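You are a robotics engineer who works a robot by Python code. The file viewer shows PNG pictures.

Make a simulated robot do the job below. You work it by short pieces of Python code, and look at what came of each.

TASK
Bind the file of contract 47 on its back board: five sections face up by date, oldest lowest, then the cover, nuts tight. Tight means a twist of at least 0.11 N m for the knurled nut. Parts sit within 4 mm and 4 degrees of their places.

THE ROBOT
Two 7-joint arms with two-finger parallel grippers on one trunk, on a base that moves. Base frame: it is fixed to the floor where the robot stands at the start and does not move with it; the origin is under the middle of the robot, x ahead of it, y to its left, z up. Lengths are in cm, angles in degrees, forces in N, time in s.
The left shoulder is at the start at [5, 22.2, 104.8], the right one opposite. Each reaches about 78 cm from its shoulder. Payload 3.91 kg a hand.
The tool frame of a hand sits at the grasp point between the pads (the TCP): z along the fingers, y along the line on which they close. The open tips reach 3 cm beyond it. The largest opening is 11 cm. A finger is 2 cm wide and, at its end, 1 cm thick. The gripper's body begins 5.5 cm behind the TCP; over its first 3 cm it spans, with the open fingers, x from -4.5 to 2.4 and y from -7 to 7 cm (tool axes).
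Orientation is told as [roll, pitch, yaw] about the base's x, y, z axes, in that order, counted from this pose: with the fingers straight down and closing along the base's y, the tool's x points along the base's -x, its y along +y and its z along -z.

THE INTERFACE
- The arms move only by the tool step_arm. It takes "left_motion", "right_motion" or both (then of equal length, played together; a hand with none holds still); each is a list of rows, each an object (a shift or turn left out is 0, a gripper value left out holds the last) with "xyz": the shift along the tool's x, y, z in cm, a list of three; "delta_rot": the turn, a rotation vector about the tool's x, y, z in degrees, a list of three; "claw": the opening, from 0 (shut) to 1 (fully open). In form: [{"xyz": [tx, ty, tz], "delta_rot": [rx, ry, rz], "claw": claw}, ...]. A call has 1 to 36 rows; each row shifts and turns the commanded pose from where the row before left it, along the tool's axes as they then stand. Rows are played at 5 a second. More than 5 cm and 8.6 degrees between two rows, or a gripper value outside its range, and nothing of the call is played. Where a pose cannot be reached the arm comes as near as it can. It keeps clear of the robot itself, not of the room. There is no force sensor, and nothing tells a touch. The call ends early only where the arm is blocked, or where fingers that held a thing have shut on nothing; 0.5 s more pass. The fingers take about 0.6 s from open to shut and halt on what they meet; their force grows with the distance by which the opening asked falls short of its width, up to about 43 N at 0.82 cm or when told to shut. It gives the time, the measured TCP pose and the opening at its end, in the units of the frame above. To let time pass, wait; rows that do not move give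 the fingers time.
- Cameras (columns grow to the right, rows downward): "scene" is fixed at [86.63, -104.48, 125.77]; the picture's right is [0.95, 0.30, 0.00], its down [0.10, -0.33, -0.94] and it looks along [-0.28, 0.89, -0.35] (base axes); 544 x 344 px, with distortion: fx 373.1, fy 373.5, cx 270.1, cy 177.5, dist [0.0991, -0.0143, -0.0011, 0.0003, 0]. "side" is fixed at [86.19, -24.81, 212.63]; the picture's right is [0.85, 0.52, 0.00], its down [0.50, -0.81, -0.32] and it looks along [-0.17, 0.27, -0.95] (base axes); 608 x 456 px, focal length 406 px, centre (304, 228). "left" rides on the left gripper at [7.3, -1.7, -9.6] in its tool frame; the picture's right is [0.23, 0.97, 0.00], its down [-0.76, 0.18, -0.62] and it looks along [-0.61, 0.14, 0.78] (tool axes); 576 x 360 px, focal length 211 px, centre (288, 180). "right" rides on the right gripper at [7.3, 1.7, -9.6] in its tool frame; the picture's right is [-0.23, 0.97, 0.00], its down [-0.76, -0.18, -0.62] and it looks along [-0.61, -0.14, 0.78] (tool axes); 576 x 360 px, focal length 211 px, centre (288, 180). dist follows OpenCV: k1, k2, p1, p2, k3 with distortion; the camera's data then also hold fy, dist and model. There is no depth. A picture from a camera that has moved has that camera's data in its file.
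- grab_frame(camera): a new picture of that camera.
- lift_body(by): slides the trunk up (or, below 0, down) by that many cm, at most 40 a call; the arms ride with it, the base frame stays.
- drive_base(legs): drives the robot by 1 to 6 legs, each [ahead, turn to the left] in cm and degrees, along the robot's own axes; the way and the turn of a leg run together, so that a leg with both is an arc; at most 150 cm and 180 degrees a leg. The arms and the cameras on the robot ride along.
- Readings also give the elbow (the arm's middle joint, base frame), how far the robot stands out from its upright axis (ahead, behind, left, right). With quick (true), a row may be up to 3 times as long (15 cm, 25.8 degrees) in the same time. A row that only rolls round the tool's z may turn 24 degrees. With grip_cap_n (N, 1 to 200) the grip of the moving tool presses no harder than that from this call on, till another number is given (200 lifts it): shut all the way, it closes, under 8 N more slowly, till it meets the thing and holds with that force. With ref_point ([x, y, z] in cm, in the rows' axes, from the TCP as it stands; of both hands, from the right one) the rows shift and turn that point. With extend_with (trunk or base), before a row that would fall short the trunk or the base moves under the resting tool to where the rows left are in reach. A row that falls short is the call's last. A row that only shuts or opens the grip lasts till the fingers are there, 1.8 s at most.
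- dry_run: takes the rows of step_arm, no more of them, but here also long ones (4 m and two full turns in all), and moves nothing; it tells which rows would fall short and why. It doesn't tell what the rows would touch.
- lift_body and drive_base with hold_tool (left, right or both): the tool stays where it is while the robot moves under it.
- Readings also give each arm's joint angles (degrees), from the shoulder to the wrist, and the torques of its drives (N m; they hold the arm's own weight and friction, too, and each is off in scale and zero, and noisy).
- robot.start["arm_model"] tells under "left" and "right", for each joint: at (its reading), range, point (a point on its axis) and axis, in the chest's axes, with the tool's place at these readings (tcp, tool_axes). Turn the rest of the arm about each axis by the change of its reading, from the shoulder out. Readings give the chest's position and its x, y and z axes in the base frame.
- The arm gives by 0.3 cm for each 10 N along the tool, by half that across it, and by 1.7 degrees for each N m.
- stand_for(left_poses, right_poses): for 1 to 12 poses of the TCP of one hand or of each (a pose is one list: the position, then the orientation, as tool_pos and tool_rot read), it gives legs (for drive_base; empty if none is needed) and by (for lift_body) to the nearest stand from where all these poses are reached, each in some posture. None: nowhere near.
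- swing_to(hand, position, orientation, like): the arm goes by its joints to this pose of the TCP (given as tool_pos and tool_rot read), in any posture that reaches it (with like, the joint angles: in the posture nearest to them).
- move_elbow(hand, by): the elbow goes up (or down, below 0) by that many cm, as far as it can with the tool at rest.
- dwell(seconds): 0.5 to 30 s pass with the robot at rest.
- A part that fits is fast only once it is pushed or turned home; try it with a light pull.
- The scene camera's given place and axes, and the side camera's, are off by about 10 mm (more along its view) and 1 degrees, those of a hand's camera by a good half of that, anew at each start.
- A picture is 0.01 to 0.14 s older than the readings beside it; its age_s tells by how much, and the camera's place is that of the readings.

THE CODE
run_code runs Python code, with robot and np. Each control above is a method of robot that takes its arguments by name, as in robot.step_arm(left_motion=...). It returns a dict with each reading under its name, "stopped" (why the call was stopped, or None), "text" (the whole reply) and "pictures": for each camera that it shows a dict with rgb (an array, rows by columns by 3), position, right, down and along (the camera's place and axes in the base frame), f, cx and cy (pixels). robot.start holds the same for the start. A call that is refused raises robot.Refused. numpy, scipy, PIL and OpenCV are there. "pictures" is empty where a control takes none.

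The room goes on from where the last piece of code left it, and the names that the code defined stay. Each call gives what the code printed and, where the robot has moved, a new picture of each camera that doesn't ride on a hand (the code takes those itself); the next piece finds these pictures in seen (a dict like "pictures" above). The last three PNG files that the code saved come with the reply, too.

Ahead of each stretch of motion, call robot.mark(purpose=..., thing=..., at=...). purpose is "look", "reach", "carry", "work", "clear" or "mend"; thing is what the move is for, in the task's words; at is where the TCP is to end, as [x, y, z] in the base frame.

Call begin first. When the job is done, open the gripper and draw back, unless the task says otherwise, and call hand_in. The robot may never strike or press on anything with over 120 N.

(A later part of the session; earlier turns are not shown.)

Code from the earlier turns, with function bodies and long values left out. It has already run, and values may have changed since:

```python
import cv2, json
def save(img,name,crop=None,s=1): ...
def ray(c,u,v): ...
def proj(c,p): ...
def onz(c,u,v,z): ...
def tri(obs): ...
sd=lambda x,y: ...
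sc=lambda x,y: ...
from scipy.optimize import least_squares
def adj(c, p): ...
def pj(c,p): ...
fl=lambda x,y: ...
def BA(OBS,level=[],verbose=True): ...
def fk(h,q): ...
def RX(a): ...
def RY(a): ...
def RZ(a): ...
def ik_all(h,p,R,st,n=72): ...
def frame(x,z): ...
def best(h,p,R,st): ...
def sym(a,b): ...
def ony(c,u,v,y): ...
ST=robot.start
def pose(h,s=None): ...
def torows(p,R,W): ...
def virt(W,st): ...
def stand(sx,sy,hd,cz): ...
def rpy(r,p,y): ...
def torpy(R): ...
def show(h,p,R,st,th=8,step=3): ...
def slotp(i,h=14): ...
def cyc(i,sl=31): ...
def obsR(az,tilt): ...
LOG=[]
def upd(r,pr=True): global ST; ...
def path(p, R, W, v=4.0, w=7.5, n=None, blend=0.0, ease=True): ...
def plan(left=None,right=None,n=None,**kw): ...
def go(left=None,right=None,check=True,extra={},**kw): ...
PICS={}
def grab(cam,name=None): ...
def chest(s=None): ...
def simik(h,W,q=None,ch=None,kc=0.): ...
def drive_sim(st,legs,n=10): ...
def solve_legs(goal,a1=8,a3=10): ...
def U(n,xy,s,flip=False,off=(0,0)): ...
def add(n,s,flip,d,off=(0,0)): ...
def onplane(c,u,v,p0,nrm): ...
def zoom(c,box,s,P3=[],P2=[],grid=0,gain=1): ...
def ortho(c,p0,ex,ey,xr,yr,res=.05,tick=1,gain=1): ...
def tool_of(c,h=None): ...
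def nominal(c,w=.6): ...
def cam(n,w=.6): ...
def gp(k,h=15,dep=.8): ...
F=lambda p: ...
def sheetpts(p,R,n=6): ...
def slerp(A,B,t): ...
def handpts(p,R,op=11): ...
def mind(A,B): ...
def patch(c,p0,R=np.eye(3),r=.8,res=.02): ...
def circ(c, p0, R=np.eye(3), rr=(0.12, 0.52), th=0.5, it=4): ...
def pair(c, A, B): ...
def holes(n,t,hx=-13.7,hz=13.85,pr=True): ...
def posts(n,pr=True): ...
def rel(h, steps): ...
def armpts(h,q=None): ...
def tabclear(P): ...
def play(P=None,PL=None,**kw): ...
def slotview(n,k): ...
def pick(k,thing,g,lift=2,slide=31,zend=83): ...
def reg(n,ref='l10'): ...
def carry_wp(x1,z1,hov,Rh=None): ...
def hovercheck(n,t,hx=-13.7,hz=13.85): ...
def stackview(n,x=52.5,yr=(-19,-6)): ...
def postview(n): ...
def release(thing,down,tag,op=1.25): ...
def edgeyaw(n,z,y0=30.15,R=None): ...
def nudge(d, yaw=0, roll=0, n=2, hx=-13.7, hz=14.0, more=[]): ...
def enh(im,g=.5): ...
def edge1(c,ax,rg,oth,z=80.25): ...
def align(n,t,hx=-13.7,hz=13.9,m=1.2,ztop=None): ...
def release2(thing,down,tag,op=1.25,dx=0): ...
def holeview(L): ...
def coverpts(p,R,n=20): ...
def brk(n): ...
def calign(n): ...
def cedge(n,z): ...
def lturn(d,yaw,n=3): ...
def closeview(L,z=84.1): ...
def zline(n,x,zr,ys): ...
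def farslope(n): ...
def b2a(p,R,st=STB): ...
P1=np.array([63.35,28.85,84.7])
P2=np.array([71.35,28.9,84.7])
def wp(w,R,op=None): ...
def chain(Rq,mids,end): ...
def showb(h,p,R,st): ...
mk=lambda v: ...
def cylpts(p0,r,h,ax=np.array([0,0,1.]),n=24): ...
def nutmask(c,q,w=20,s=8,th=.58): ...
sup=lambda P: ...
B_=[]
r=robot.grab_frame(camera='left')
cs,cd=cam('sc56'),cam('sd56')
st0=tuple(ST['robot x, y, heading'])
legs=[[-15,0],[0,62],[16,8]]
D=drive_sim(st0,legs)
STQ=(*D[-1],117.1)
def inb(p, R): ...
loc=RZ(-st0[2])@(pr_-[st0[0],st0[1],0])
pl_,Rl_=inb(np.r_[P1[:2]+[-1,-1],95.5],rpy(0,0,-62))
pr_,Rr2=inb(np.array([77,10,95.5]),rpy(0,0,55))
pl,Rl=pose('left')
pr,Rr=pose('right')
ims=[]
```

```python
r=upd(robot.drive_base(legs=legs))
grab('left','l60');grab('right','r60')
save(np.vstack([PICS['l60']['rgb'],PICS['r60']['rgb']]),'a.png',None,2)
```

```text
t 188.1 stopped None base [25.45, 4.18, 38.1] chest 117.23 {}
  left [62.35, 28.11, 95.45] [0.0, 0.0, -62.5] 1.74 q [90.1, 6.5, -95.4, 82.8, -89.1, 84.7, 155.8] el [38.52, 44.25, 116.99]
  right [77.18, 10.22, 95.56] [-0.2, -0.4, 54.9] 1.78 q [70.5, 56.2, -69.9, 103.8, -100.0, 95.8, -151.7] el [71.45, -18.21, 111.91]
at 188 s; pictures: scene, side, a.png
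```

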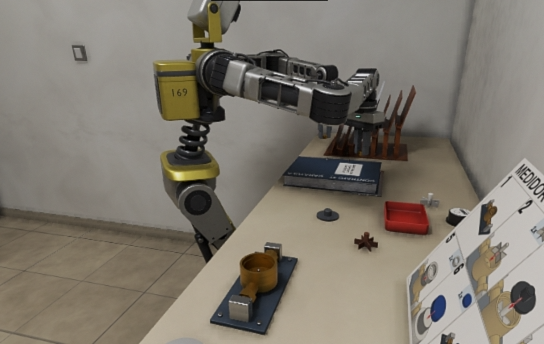

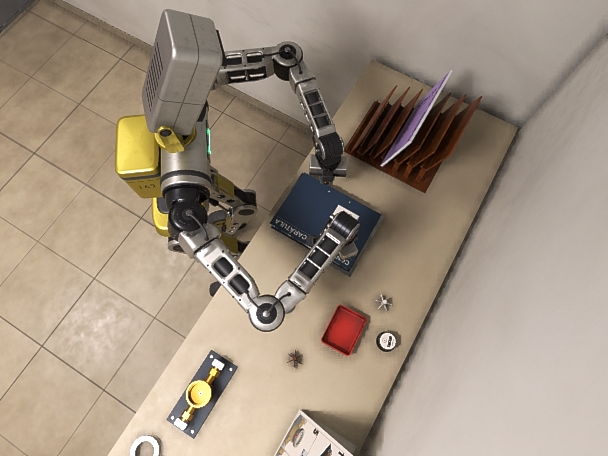

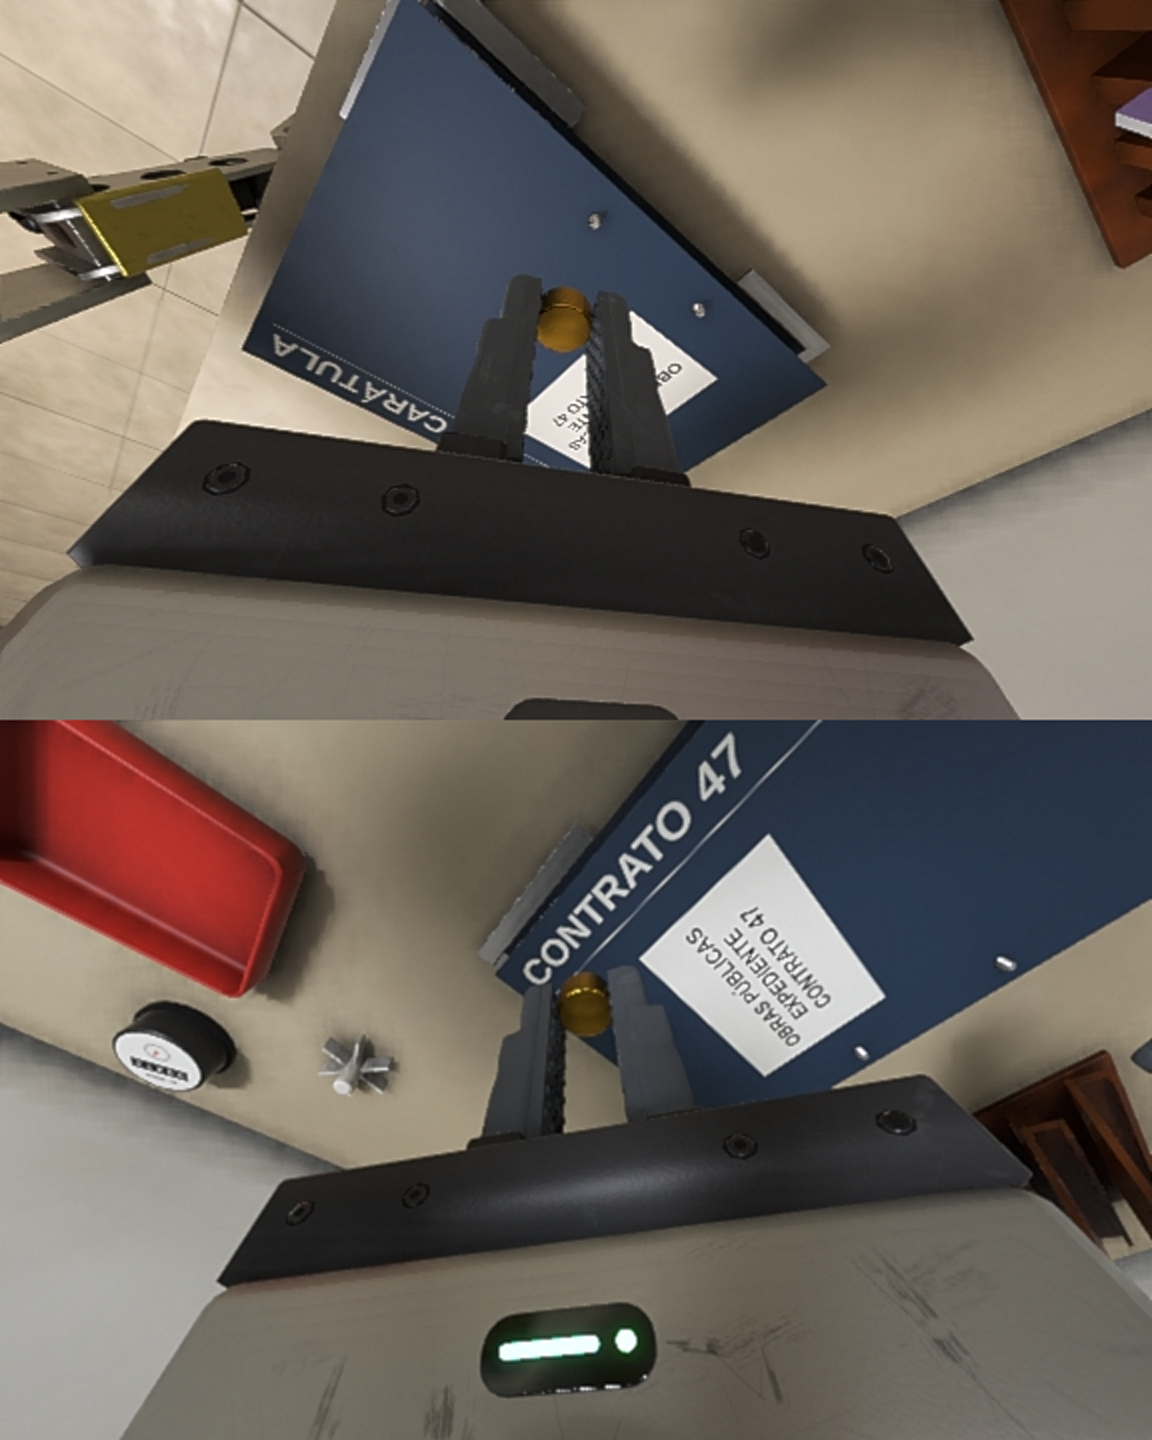

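```python
def postpts(xy,z0=83.85,z1=84.75):
    a=np.linspace(0,2*np.pi,12,endpoint=False)
    return np.vstack([np.c_[xy[0]+.25*np.cos(a),xy[1]+.25*np.sin(a),np.full(12,z0)],np.c_[xy[0]+.175*np.cos(a),xy[1]+.175*np.sin(a),np.full(12,z1)]])
RL=rpy(0,0,-62.5)
robot.mark(purpose='carry',thing='first knurled nut',at=F(np.r_[P1[:2],87.9]))
go(left=[(np.r_[P1[:2],90.5],RL)],v=2)
grab('left','l61');grab('right','r61')
ims=[]
for n,P in (('l60',P1),('l60',P2),('r60',P1),('r60',P2),('l61',P1),('l61',P2),('r61',P1),('r61',P2)):
    c=cam(n,1);q=pj(c,np.r_[P[:2],84.3]);ims.append(zoom(c,(q[0]-12,q[1]-12,q[0]+12,q[1]+12),14,P3=list(postpts(P)))[:320,:320])
save(np.vstack([np.hstack(ims[:4]),np.hstack(ims[4:])]),'a.png')
save(np.vstack([PICS['l61']['rgb'],PICS['r61']['rgb']]),'b.png',None,2)
print(ST['left_joint torques'])
```

```text
rows 5
t 189.5 stopped None base [25.5, 4.22, 38.1] chest 117.23 {"left joints allow a turn about the tool's z of": [320.0, -20.0]}
  left [63.23, 28.73, 90.49] [0.0, 0.0, -62.5] 1.74 q [85.3, 5.0, -98.5, 77.7, -92.6, 80.3, 152.8] el [38.82, 43.52, 114.51]
  right [77.2, 10.25, 95.58] [-0.2, -0.4, 54.9] 1.78 q [70.5, 56.1, -69.9, 103.8, -99.9, 95.9, -151.7] el [72.02, -18.11, 111.93]
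[14.14, -0.18, 5.54, 0.2, -0.08, -0.11, -0.03]
at 189 s; pictures: scene, side, a.png, b.png
```

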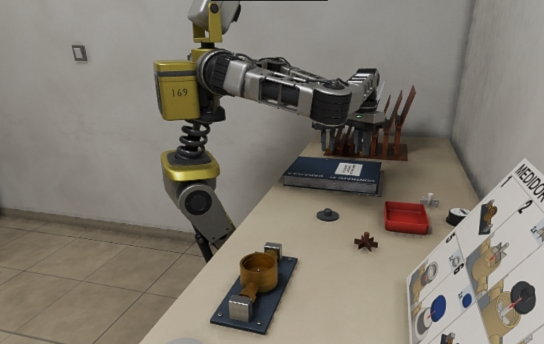

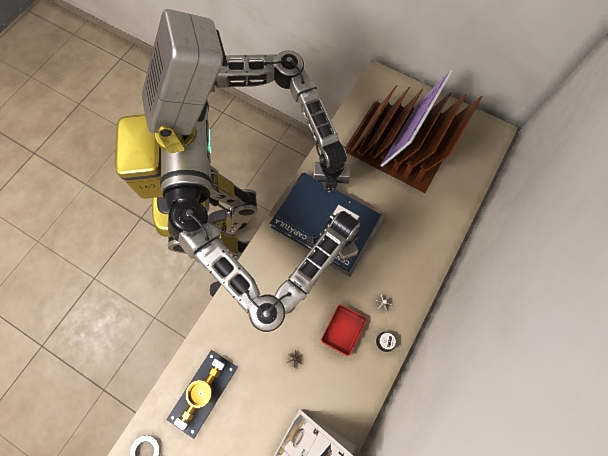

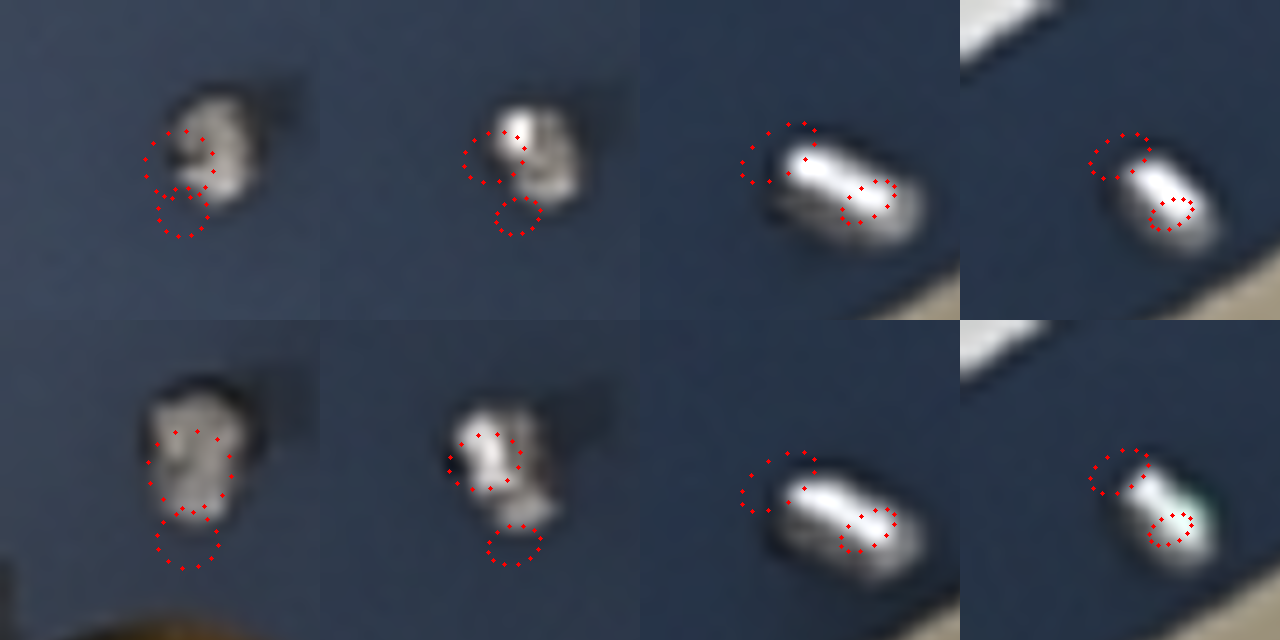

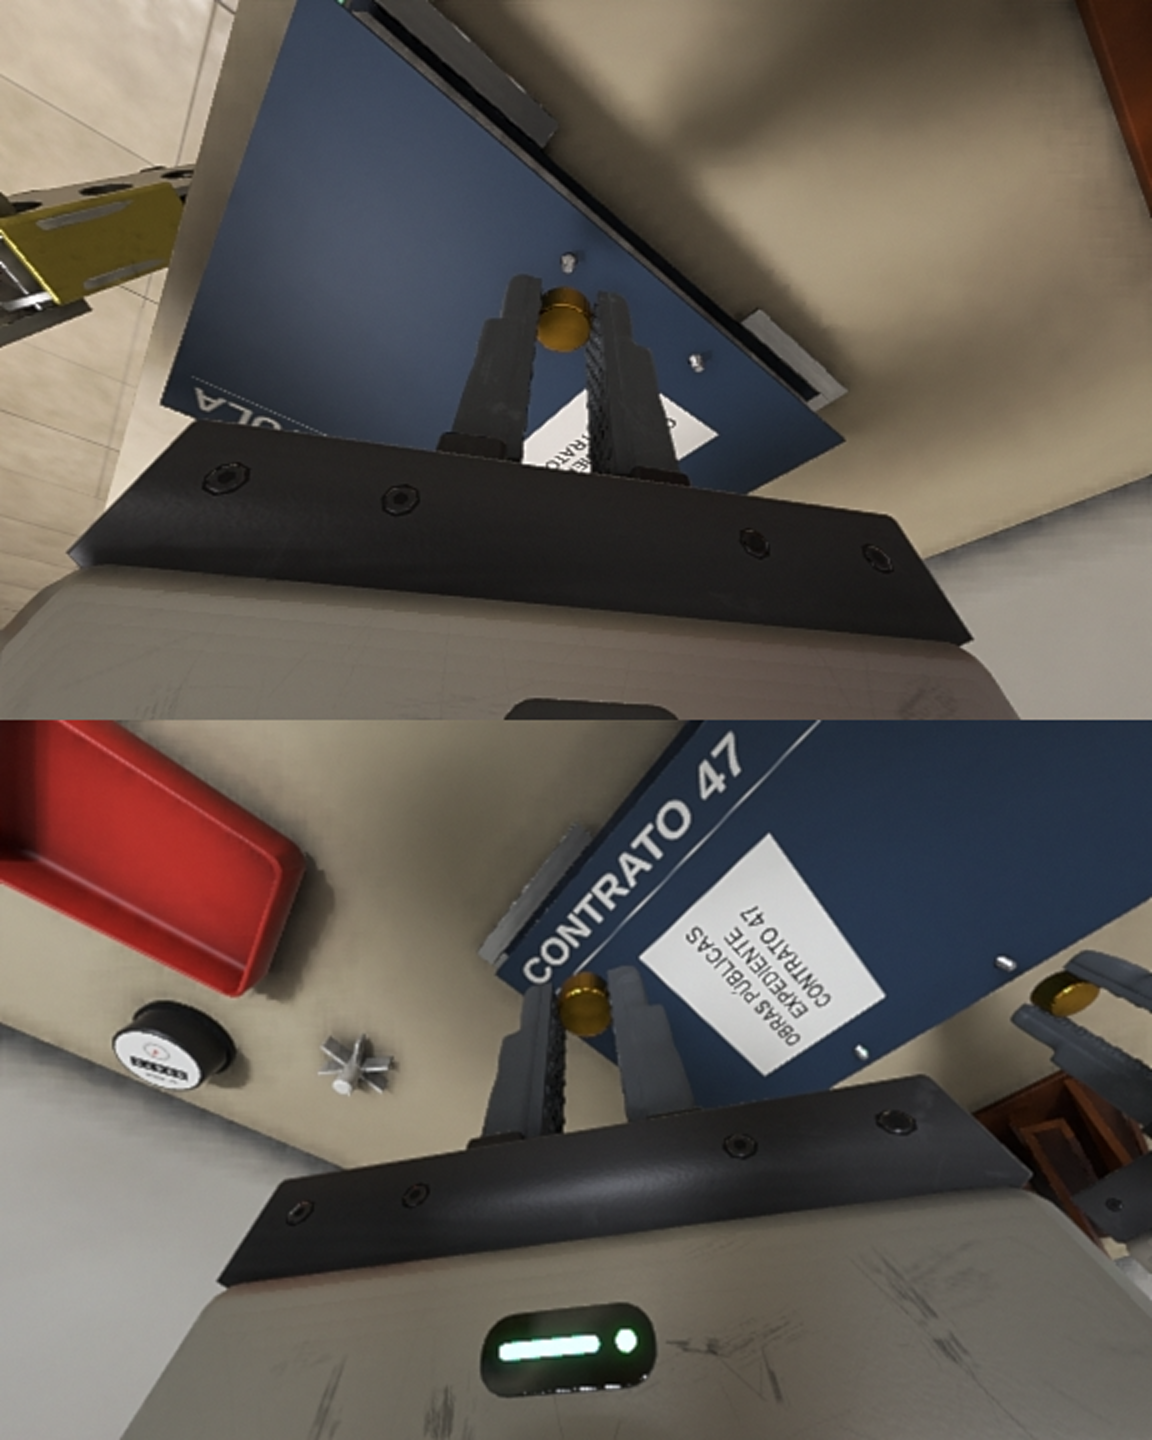

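```python
def avg(camn,name,k=6):
    cs=[grab(camn) for _ in range(k)];c=cs[0];c['rgb']=np.mean([x['rgb'] for x in cs],0).round().astype(np.uint8);PICS[name]=c;return cs
cl=avg('left','l61a');cr=avg('right','r61a')
def postmask(c,q,w=9,s=10,d=30):
    x0,y0=int(q[0])-w,int(q[1])-w
    im=cv2.resize(c['rgb'][y0:y0+2*w,x0:x0+2*w].astype(np.float32),None,fx=s,fy=s,interpolation=cv2.INTER_CUBIC)[...,0]
    m=(im>np.median(im)+d).astype(np.uint8);n,L,stt,ce=cv2.connectedComponentsWithStats(m);k=1+np.argmin(np.linalg.norm(ce[1:]-w*s,axis=1)+1000*(stt[1:,4]<4*s*s))
    C=max(cv2.findContours((L==k).astype(np.uint8),cv2.RETR_EXTERNAL,cv2.CHAIN_APPROX_NONE)[0],key=len)[:,0]
    return (C+.5)/s-.5+[x0,y0]
def fitpost(n,P):
    c=cam(n,1);E=postmask(c,pj(c,np.r_[P[:2],84.3]))
    s=least_squares(lambda v:sup(pj(c,postpts(v[:2])))+v[2]-sup(E),[P[0],P[1],0]);return s.x,np.std(s.fun)
ims=[]
for n in ('l60','l61','l61a','r60','r61','r61a'):
    a=[fitpost(n,P+[0,.25,0]) for P in (P1,P2)];print(n,a,np.linalg.norm(a[0][0][:2]-a[1][0][:2]))
# nut in the left tool frame
def nutdraw(n,h,t,st=None,r=.9,hh=1.15,w=22,s=14):
    c=cam(n,1);p,R=pose(h,st or PICS[n]['st']);b=p+R@t;q=pj(c,b+[0,0,.6])
    return zoom(c,(q[0]-w,q[1]-w,q[0]+w,q[1]+w),s,P3=list(cylpts(b,r,hh)),gain=1.4)[:(2*w-1)*s,:(2*w-1)*s]
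TL=np.array([0,.1,3.15]);TR=np.array([.13,.05,3.2])
save(np.vstack([np.hstack([nutdraw('l61a','left',TL),nutdraw('r61a','left',TL)]),np.hstack([nutdraw('r61a','right',TR),nutdraw('l59','left',TL)])]),'a.png')
```

```text
l60 [(array([63.389, 29.167,  0.092]), np.float64(0.22535095574185182)), (array([71.352, 29.24 ,  0.213]), np.float64(0.19859661777497747))] 7.96344470437196
l61 [(array([63.223, 29.062, -0.09 ]), np.float64(0.25102842781738327)), (array([71.19 , 29.113,  0.097]), np.float64(0.22408608309406755))] 7.967218466430306
l61a [(array([63.223, 29.062, -0.073]), np.float64(0.24993240166747865)), (array([71.191, 29.114,  0.119]), np.float64(0.23599564170128196))] 7.96875109193802
r60 [(array([63.222, 29.214,  0.082]), np.float64(0.3729187886373331)), (array([71.295, 29.321,  0.104]), np.float64(0.18314931296077153))] 8.074143624203774
r61 [(array([63.227, 29.241, -0.024]), np.float64(0.3633909605615831)), (array([71.285, 29.302,  0.149]), np.float64(0.2650053023501831))] 8.058267146570259
r61a [(array([63.227, 29.24 , -0.005]), np.float64(0.35619558742952867)), (array([71.286, 29.304,  0.171]), np.float64(0.2688351006088881))] 8.059742647386491
at 189 s; pictures: a.png
```

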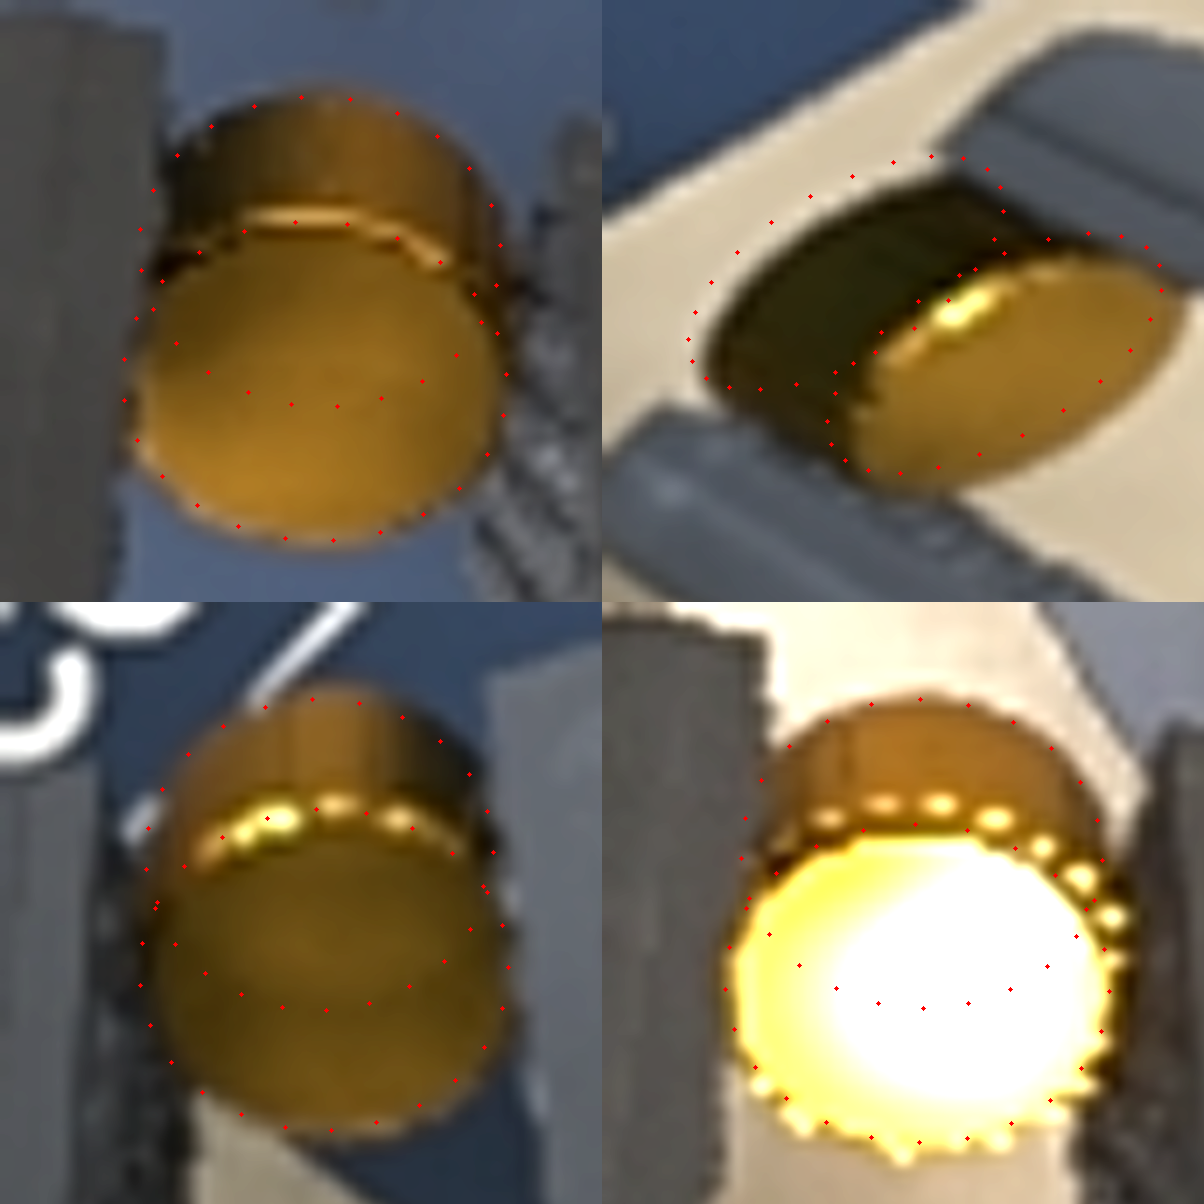

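```python
d=np.array([-.11,.24,0])
r=upd(robot.step_arm(left_motion=rel('left',[(d+[0,0,-.8],),(d+[0,0,-1.7],),(d+[0,0,-2.3],),(d+[0,0,-2.7],),(d+[0,0,-3.0],)])))
def fkp(h,s=None):
    s=s or ST;p,R,_,_=fk(h,np.array(s[h+'_joint angles']));o,B=chest(s);return B@p+o
def look2(k,h,P,w=28,s=10):
    grab('left','l%s'%k);grab('right','r%s'%k);grab('scene','sc%s'%k);ims=[]
    for n in ('l%s'%k,'r%s'%k,'sc%s'%k):
        c=cam(n,1) if n[0] in 'lr' else cam(n);q=pj(c,np.r_[P[:2],84.5]);q=np.clip(q,[0,0],[575,359])
        ww,ss=(w,s) if n[0] in 'lr' else (w//2,s*2)
        ims.append(zoom(c,(q[0]-ww,q[1]-ww,q[0]+ww,q[1]+ww),ss,gain=1.4)[:(2*w-2)*s,:(2*w-2)*s])
    save(np.hstack(ims),'a.png');print('tau',ST[h+'_joint torques'],'fk',fkp(h))
print('before',LOG[-2]['left_joint torques'],fkp('left',LOG[-2]))
P1=np.array([63.23,29.12,84.75]);P2=np.array([71.25,29.2,84.75])
look2(62,'left',P1)
```

```text
t 190.9 stopped None base [25.5, 4.22, 38.1] chest 117.22 {"left joints allow a turn about the tool's z of": [320.0, -20.0]}
  left [63.3, 29.09, 87.64] [-0.2, 0.1, -62.5] 1.74 q [82.4, 4.6, -100.3, 75.9, -94.8, 77.7, 152.1] el [39.29, 43.28, 112.85]
  right [77.21, 10.26, 95.56] [-0.2, -0.4, 54.9] 1.78 q [70.5, 56.1, -69.9, 103.8, -99.9, 95.9, -151.7] el [72.02, -18.11, 111.93]
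before [14.14, -0.18, 5.54, 0.2, -0.08, -0.11, -0.03] [63.322 28.774 90.548]
tau [14.02, -0.95, 6.09, 0.62, 0.28, -0.1, -0.05] fk [63.276 29.05  87.576]
at 191 s; pictures: scene, side, a.png
```

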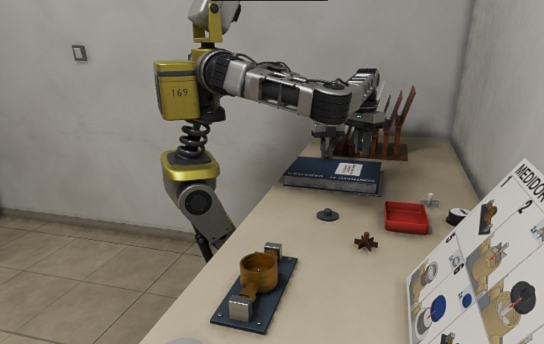

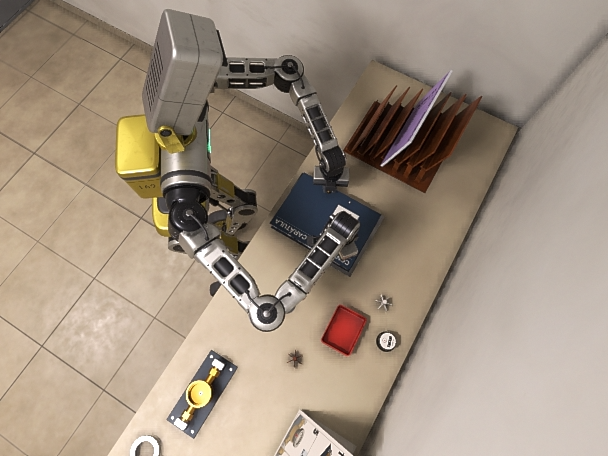

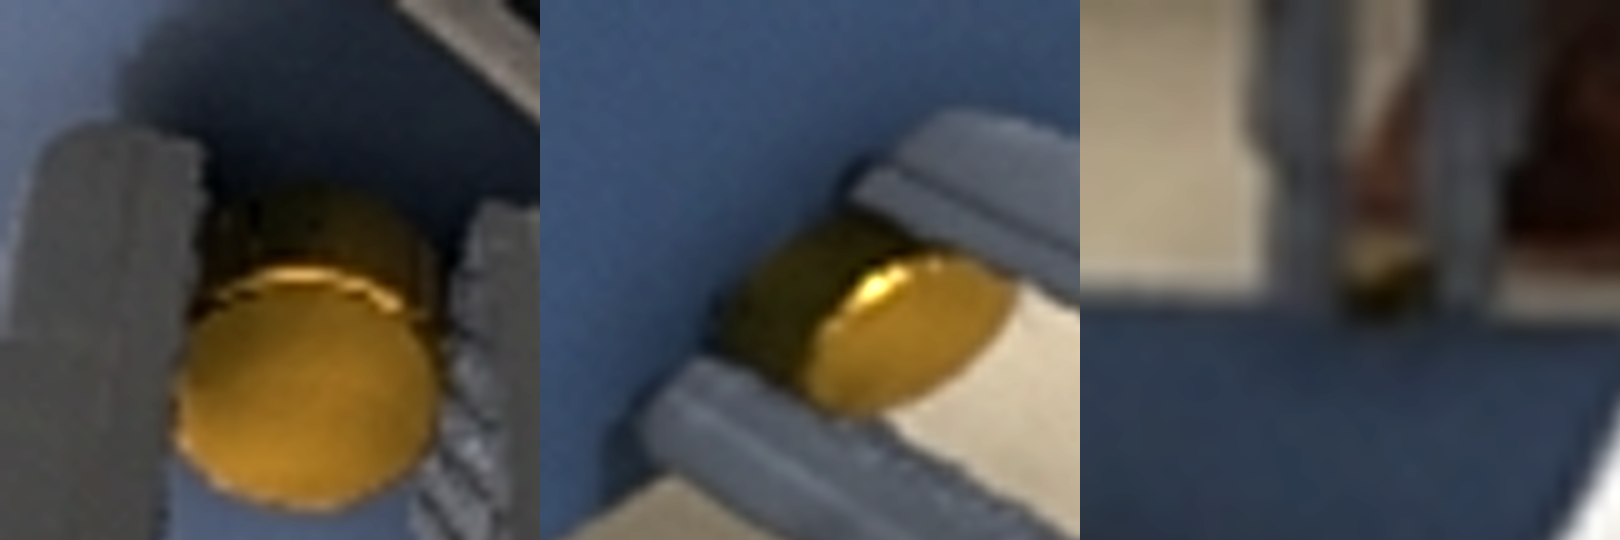

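```python
def wrench(h,s,s0):
    q=np.array(s[h+'_joint angles']);p,R,Ps,As=fk(h,q);o,B=chest(s);pt=p+3*R[:,2]
    J=np.cross(As,pt-Ps)/100;dt=np.array(s[h+'_joint torques'])-np.array(s0[h+'_joint torques'])
    w=1/np.array([.5,.5,.35,.35,.12,.12,.06])
    return B@np.linalg.lstsq(J*w[:,None],-dt*w,rcond=None)[0]
SFREE=dict(LOG[-2]);print('force on hand',wrench('left',ST,SFREE))
print('post2 in l62',fitpost('l62',P2),'in l61a',fitpost('l61a',P2)); print('post2 in r62',fitpost('r62',P2))
p,R=pose('left');print('nut',p+R@[.01,.13,3.15])
# nut seen by the resting right camera, against the post's place seen by the same camera
c=cam('r62',1);ims=[]
for z in (84.35,84.5):
    b=np.array([63.227,29.24,z]);q=pj(c,b+[0,0,.6]);ims.append(zoom(c,(q[0]-22,q[1]-22,q[0]+22,q[1]+22),14,P3=list(cylpts(b,.92,1.18)),gain=1.5)[:600,:600])
save(np.hstack(ims),'a.png')
save(np.vstack([PICS['l62']['rgb'],PICS['r62']['rgb']]),'b.png',None,2)
```

```text
force on hand [ 0.906  1.378 -1.367]
post2 in l62 (array([71.421, 29.171, -0.067]), np.float64(0.30053216371149083)) in l61a (array([71.191, 29.114,  0.12 ]), np.float64(0.23495834438180938))
post2 in r62 (array([71.281, 29.315,  0.234]), np.float64(0.3134034425384318))
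nut [63.398 29.159 84.49 ]
at 191 s; pictures: a.png, b.png
```

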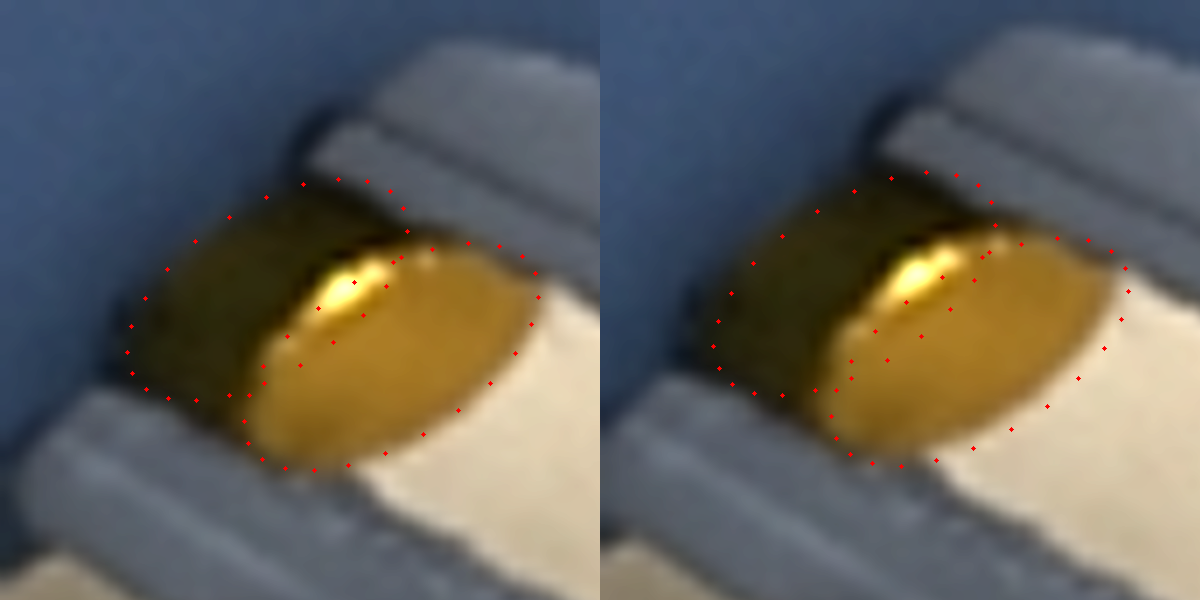

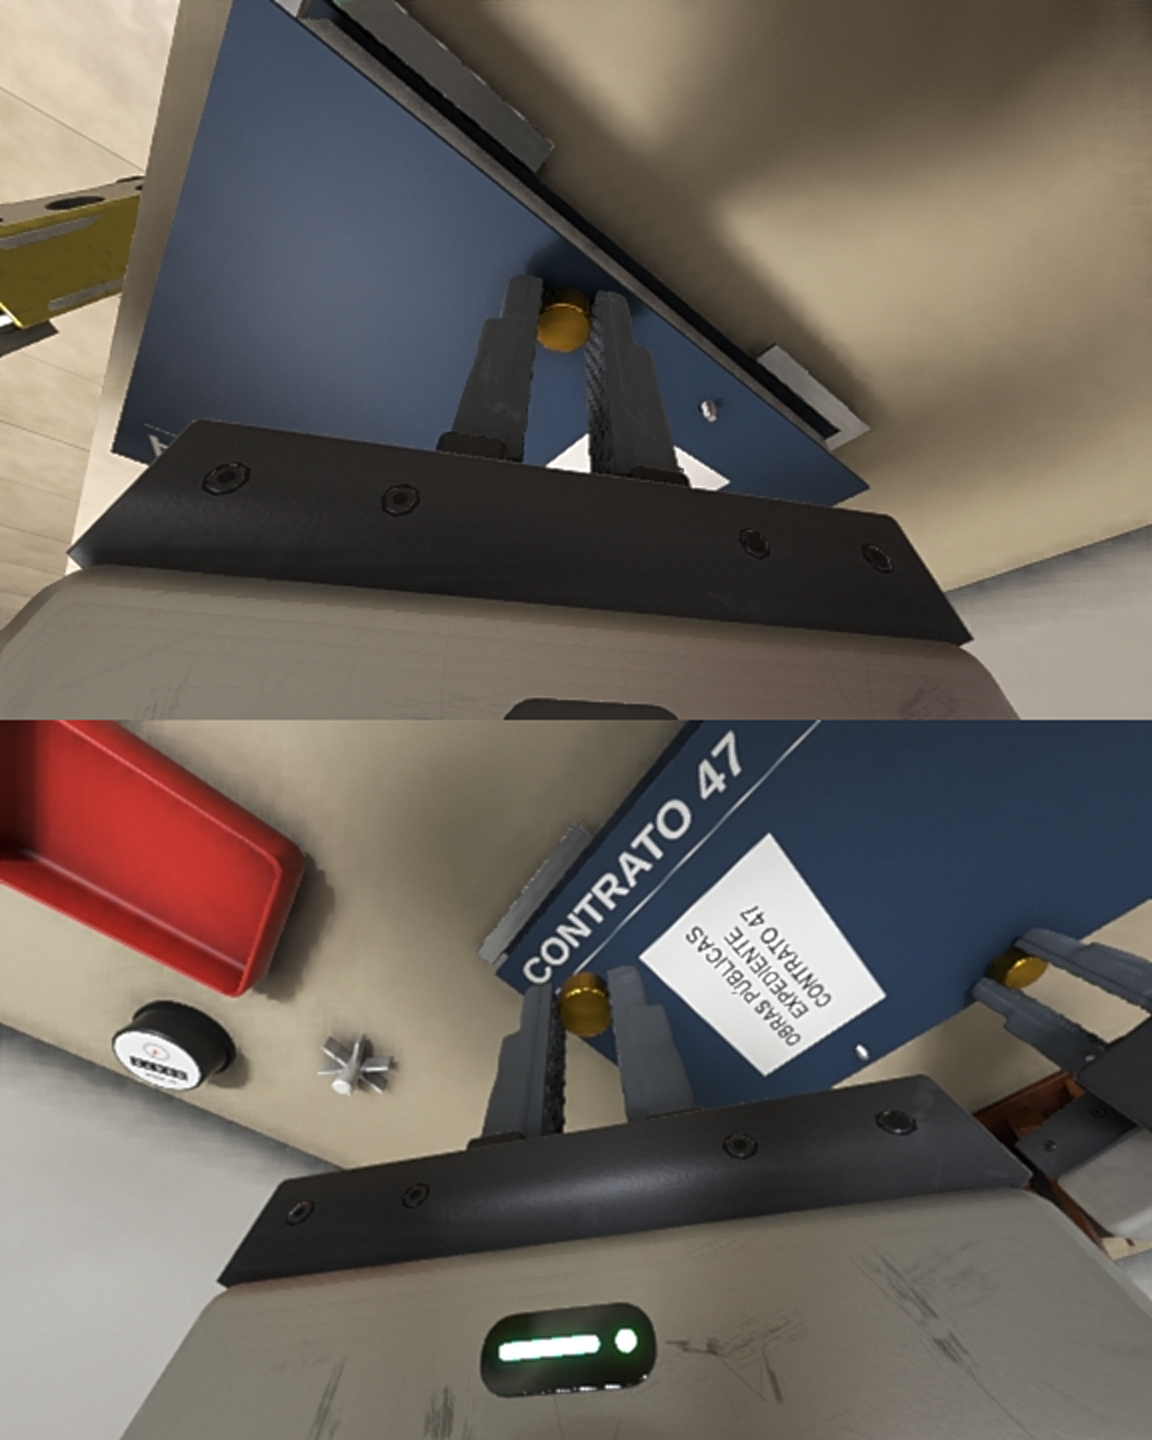

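```python
robot.mark(purpose='work',thing='first knurled nut',at=F(np.r_[P1[:2],87.0]))
r=upd(robot.step_arm(left_motion=rel('left',[([0,0,-.17],),([0,0,-.32],)])))
look2(63,'left',P1);print('force on hand',wrench('left',ST,SFREE));print('post2',fitpost('l63',P2))
def nutview(n,xy,zs,w=22,s=14):
    c=cam(n,1);ims=[];q=pj(c,np.r_[xy,84.7])
    for z in zs: ims.append(zoom(c,(q[0]-w,q[1]-w,q[0]+w,q[1]+w),s,P3=list(cylpts(np.r_[xy,z],.92,1.18)),gain=1.5)[:600,:600])
    return np.hstack(ims)
save(nutview('r63',[63.227,29.24],(84.05,84.25)),'b.png')
```

```text
t 191.5 stopped None base [25.5, 4.22, 38.1] chest 117.23 {"left joints allow a turn about the tool's z of": [320.0, -20.0]}
  left [63.3, 29.04, 87.41] [-0.2, 0.1, -62.5] 1.75 q [82.2, 4.6, -100.4, 75.7, -94.9, 77.5, 151.9] el [38.89, 43.03, 112.43]
  right [77.19, 10.25, 95.59] [-0.2, -0.4, 54.9] 1.78 q [70.5, 56.1, -69.9, 103.8, -99.9, 95.9, -151.7] el [72.02, -18.11, 111.93]
tau [12.7, -2.07, 5.42, 0.34, 0.31, -0.43, -0.04] fk [63.255 29.097 87.404]
force on hand [-0.413  2.44   2.412]
post2 (array([71.338, 29.137, -0.026]), np.float64(0.3552716413149026))
at 192 s; pictures: scene, side, a.png, b.png
```

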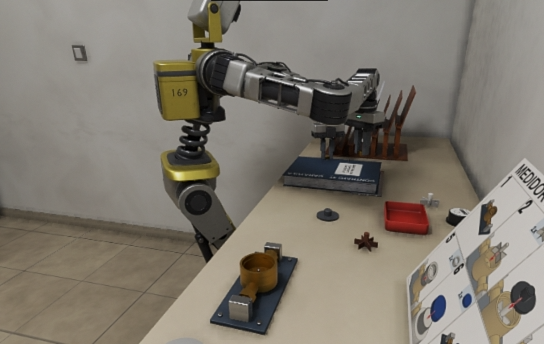

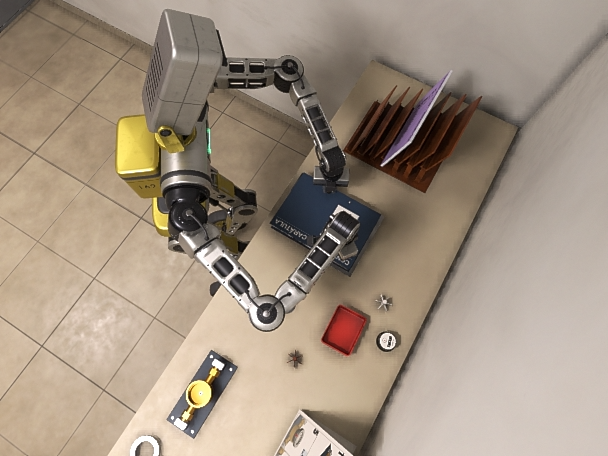

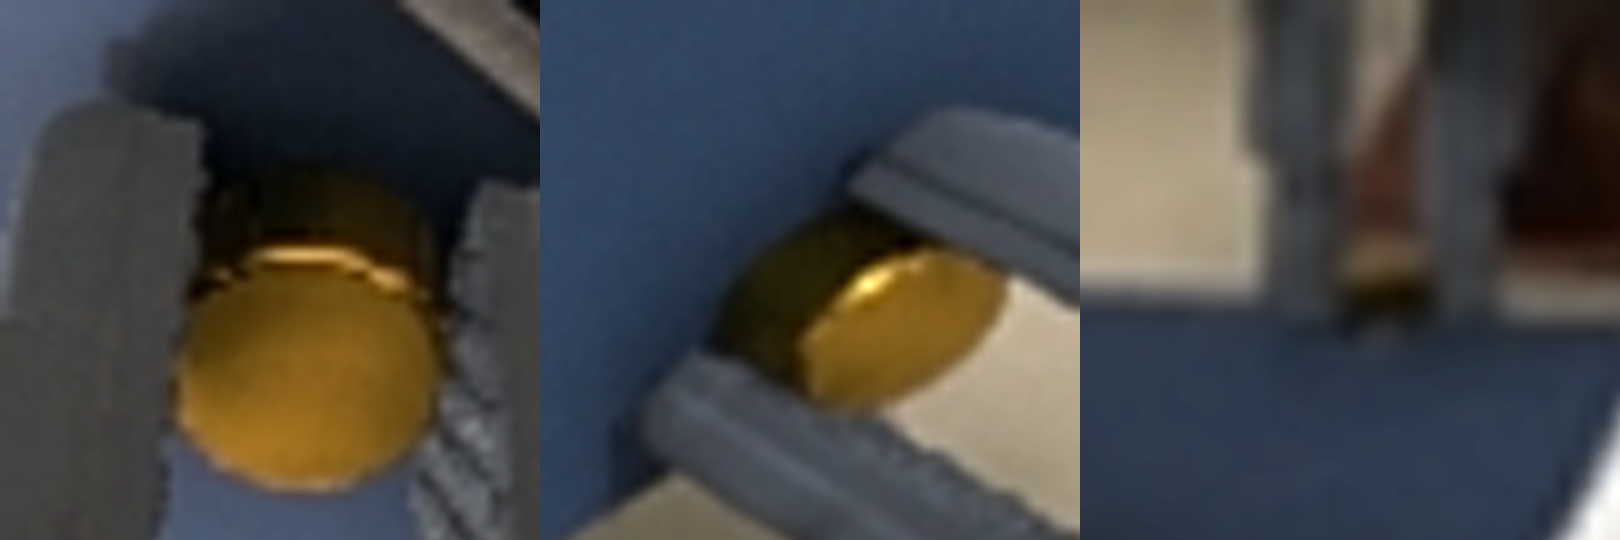

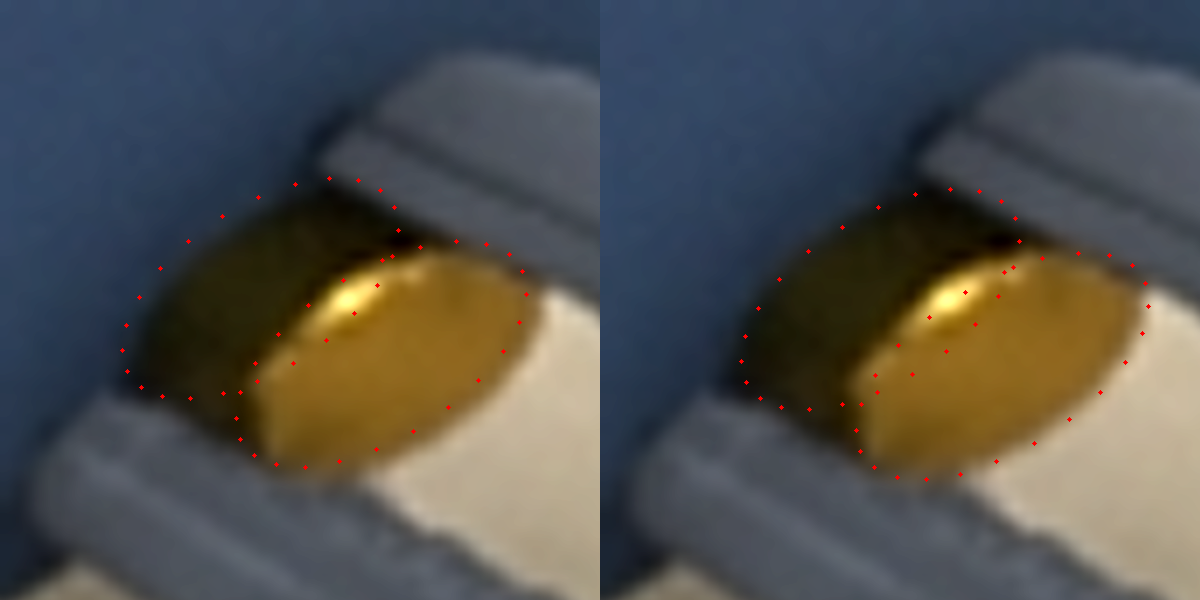

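```python
def roll(h,angs,feed,**kw):
    tot=sum(angs);rows=[{'xyz':[0,0,feed*a/tot],'delta_rot':[0,0,a]} for a in angs]
    t=robot.dry_run(**{h+'_motion':rows})['text'];assert 'every row' in t,t
    return upd(robot.step_arm(**{h+'_motion':rows},**kw))
r=roll('left',[10,20,20,20,20,20,20,10],.18)
look2(64,'left',P1);print('force on hand',wrench('left',ST,SFREE))
save(np.vstack([PICS['l64']['rgb'],PICS['r64']['rgb']]),'b.png',None,2)
```

```text
t 193.5 stopped None base [25.5, 4.22, 38.1] chest 117.23 {"left joints allow a turn about the tool's z of": [180.0, -160.0]}
  left [63.36, 28.87, 87.3] [-0.1, 0.4, 157.6] 1.75 q [83.4, 4.2, -102.3, 75.7, -93.4, 75.6, 12.2] el [38.96, 43.2, 113.32]
  right [77.21, 10.21, 95.57] [-0.2, -0.4, 54.9] 1.78 q [70.5, 56.1, -69.9, 103.8, -100.0, 95.9, -151.7] el [72.02, -18.11, 111.93]
tau [11.77, 1.06, 3.2, 0.48, 0.16, 0.8, -0.06] fk [63.429 28.864 87.313]
force on hand [ 4.064 -1.439  4.107]
at 193 s; pictures: scene, side, a.png, b.png
```

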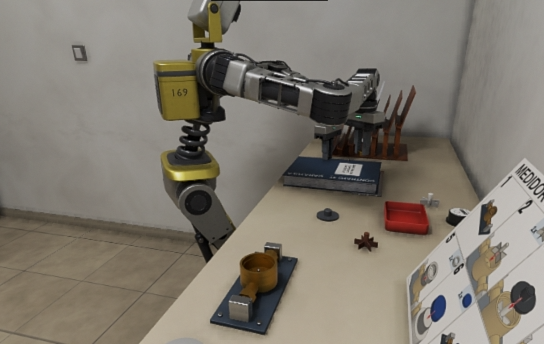

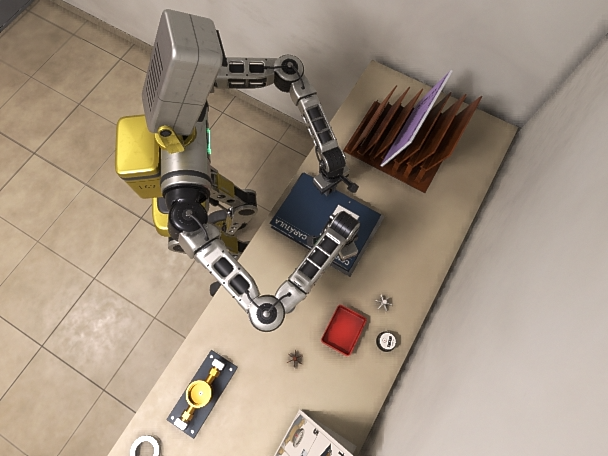

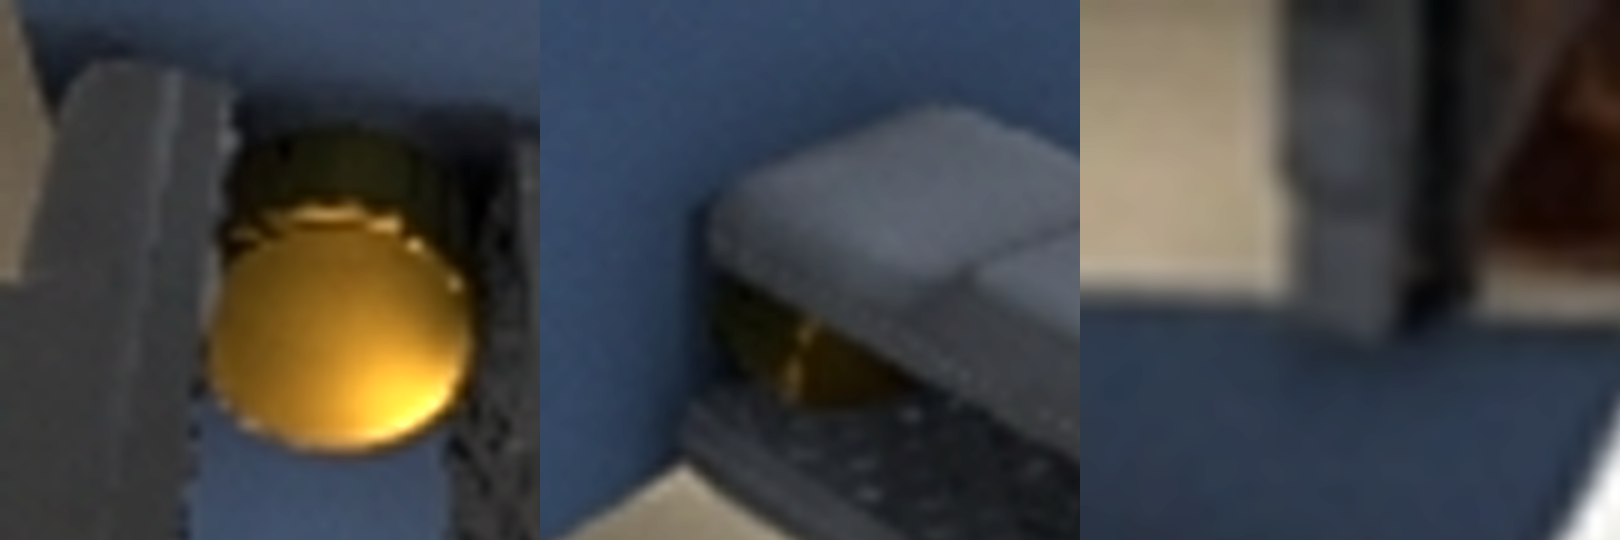

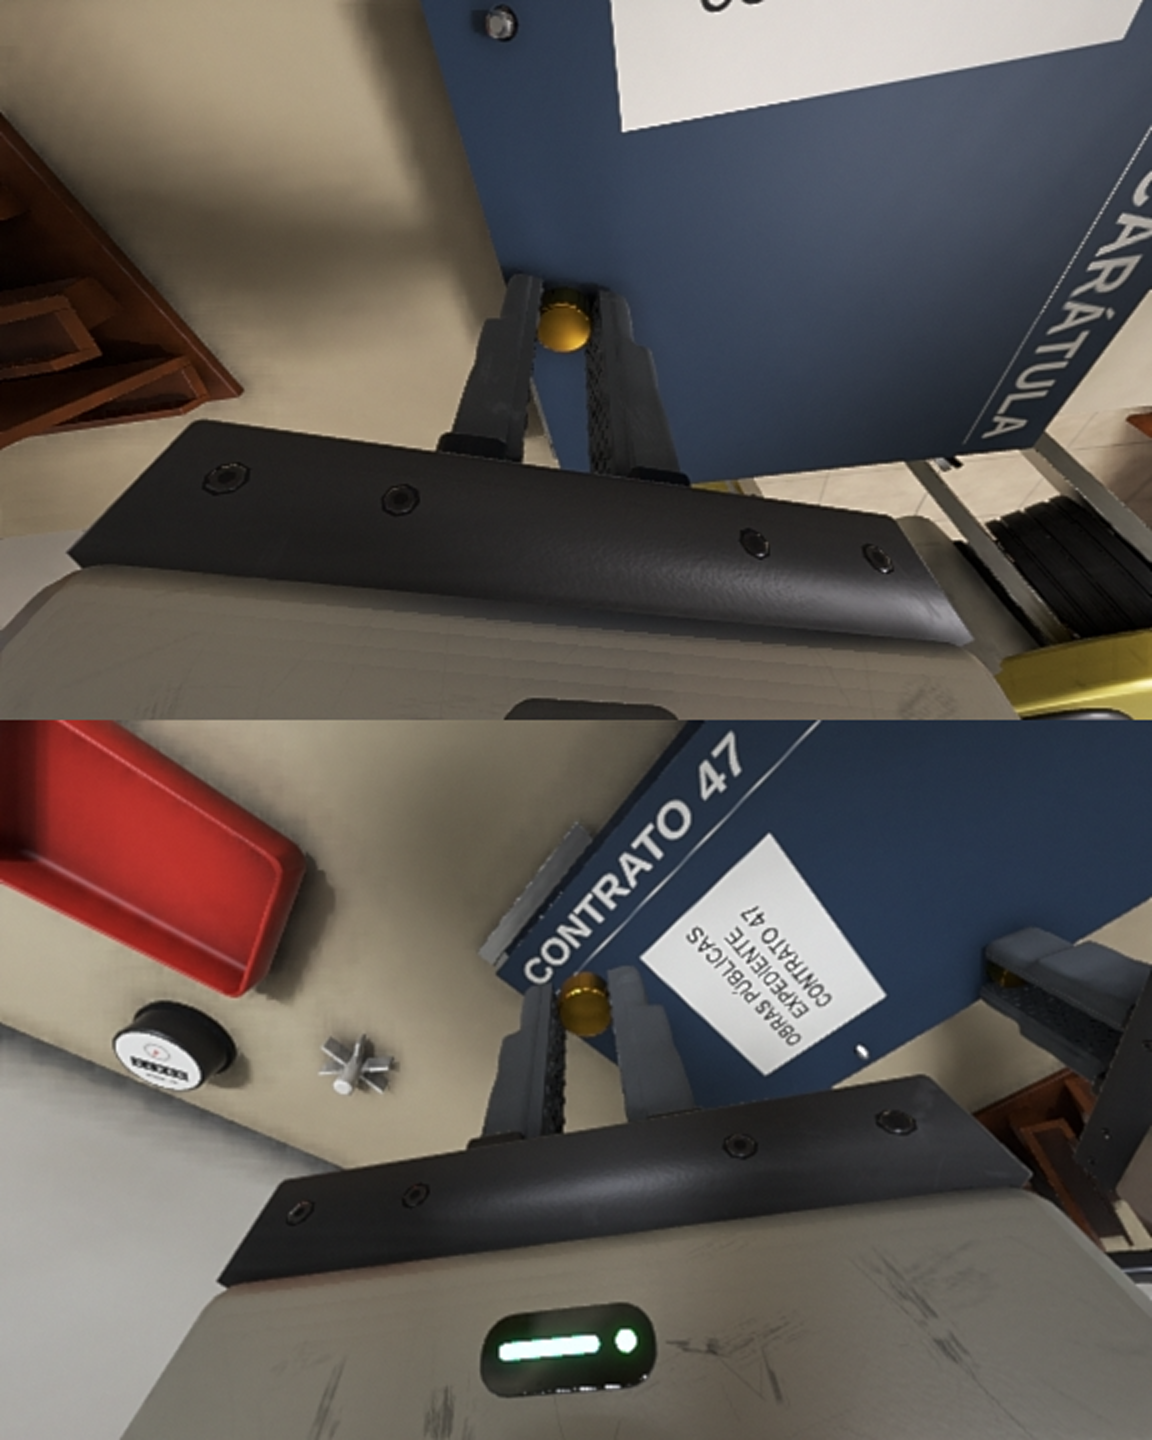

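```python
r=roll('left',[10,20,20,20,20,20,10],.09)
print(ST['left_joint torques'],wrench('left',ST,SFREE),fkp('left'))
if abs(ST['left_joint torques'][6]+.05)<.15:
    r=roll('left',[10,18,17,8],.04)
look2(65,'left',P1);print('force on hand',wrench('left',ST,SFREE))
save(np.vstack([PICS['l65']['rgb'],PICS['r65']['rgb']]),'b.png',None,2)
save(nutview('r65',[63.227,29.24],(83.82,84.0)),'c.png')
```

```text
t 195.2 stopped None base [25.5, 4.22, 38.1] chest 117.23 {"left joints allow a turn about the tool's z of": [60.0, -280.0]}
  left [63.18, 28.93, 87.24] [-0.1, 0.4, 37.4] 1.75 q [84.1, 4.0, -103.3, 75.6, -92.1, 75.2, -108.0] el [39.03, 42.99, 113.73]
  right [77.15, 10.21, 95.61] [-0.2, -0.4, 54.9] 1.78 q [70.5, 56.1, -69.9, 103.8, -100.0, 95.9, -151.7] el [72.02, -18.11, 111.93]
[12.19, 0.72, 3.27, -0.99, -0.5, -0.29, -0.08] [-1.927 -1.574  7.682] [63.234 28.831 87.349]
t 196.3 stopped None base [25.5, 4.22, 38.1] chest 117.24 {"left joints allow a turn about the tool's z of": [10.0, -330.0]}
  left [63.09, 28.96, 87.3] [-0.2, 0.1, -15.3] 1.75 q [84.3, 4.0, -103.6, 75.5, -91.8, 75.1, -161.1] el [39.24, 43.41, 113.77]
  right [76.92, 10.09, 95.59] [-0.2, -0.4, 54.9] 1.78 q [70.5, 56.1, -69.9, 103.8, -99.9, 95.9, -151.7] el [72.02, -18.11, 111.93]
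tau [11.69, -1.39, 4.0, -0.65, -0.17, -0.64, -0.07] fk [63.175 29.043 87.349]
force on hand [-2.526  0.93   7.616]
at 196 s; pictures: scene, side, a.png, b.png, c.png
```

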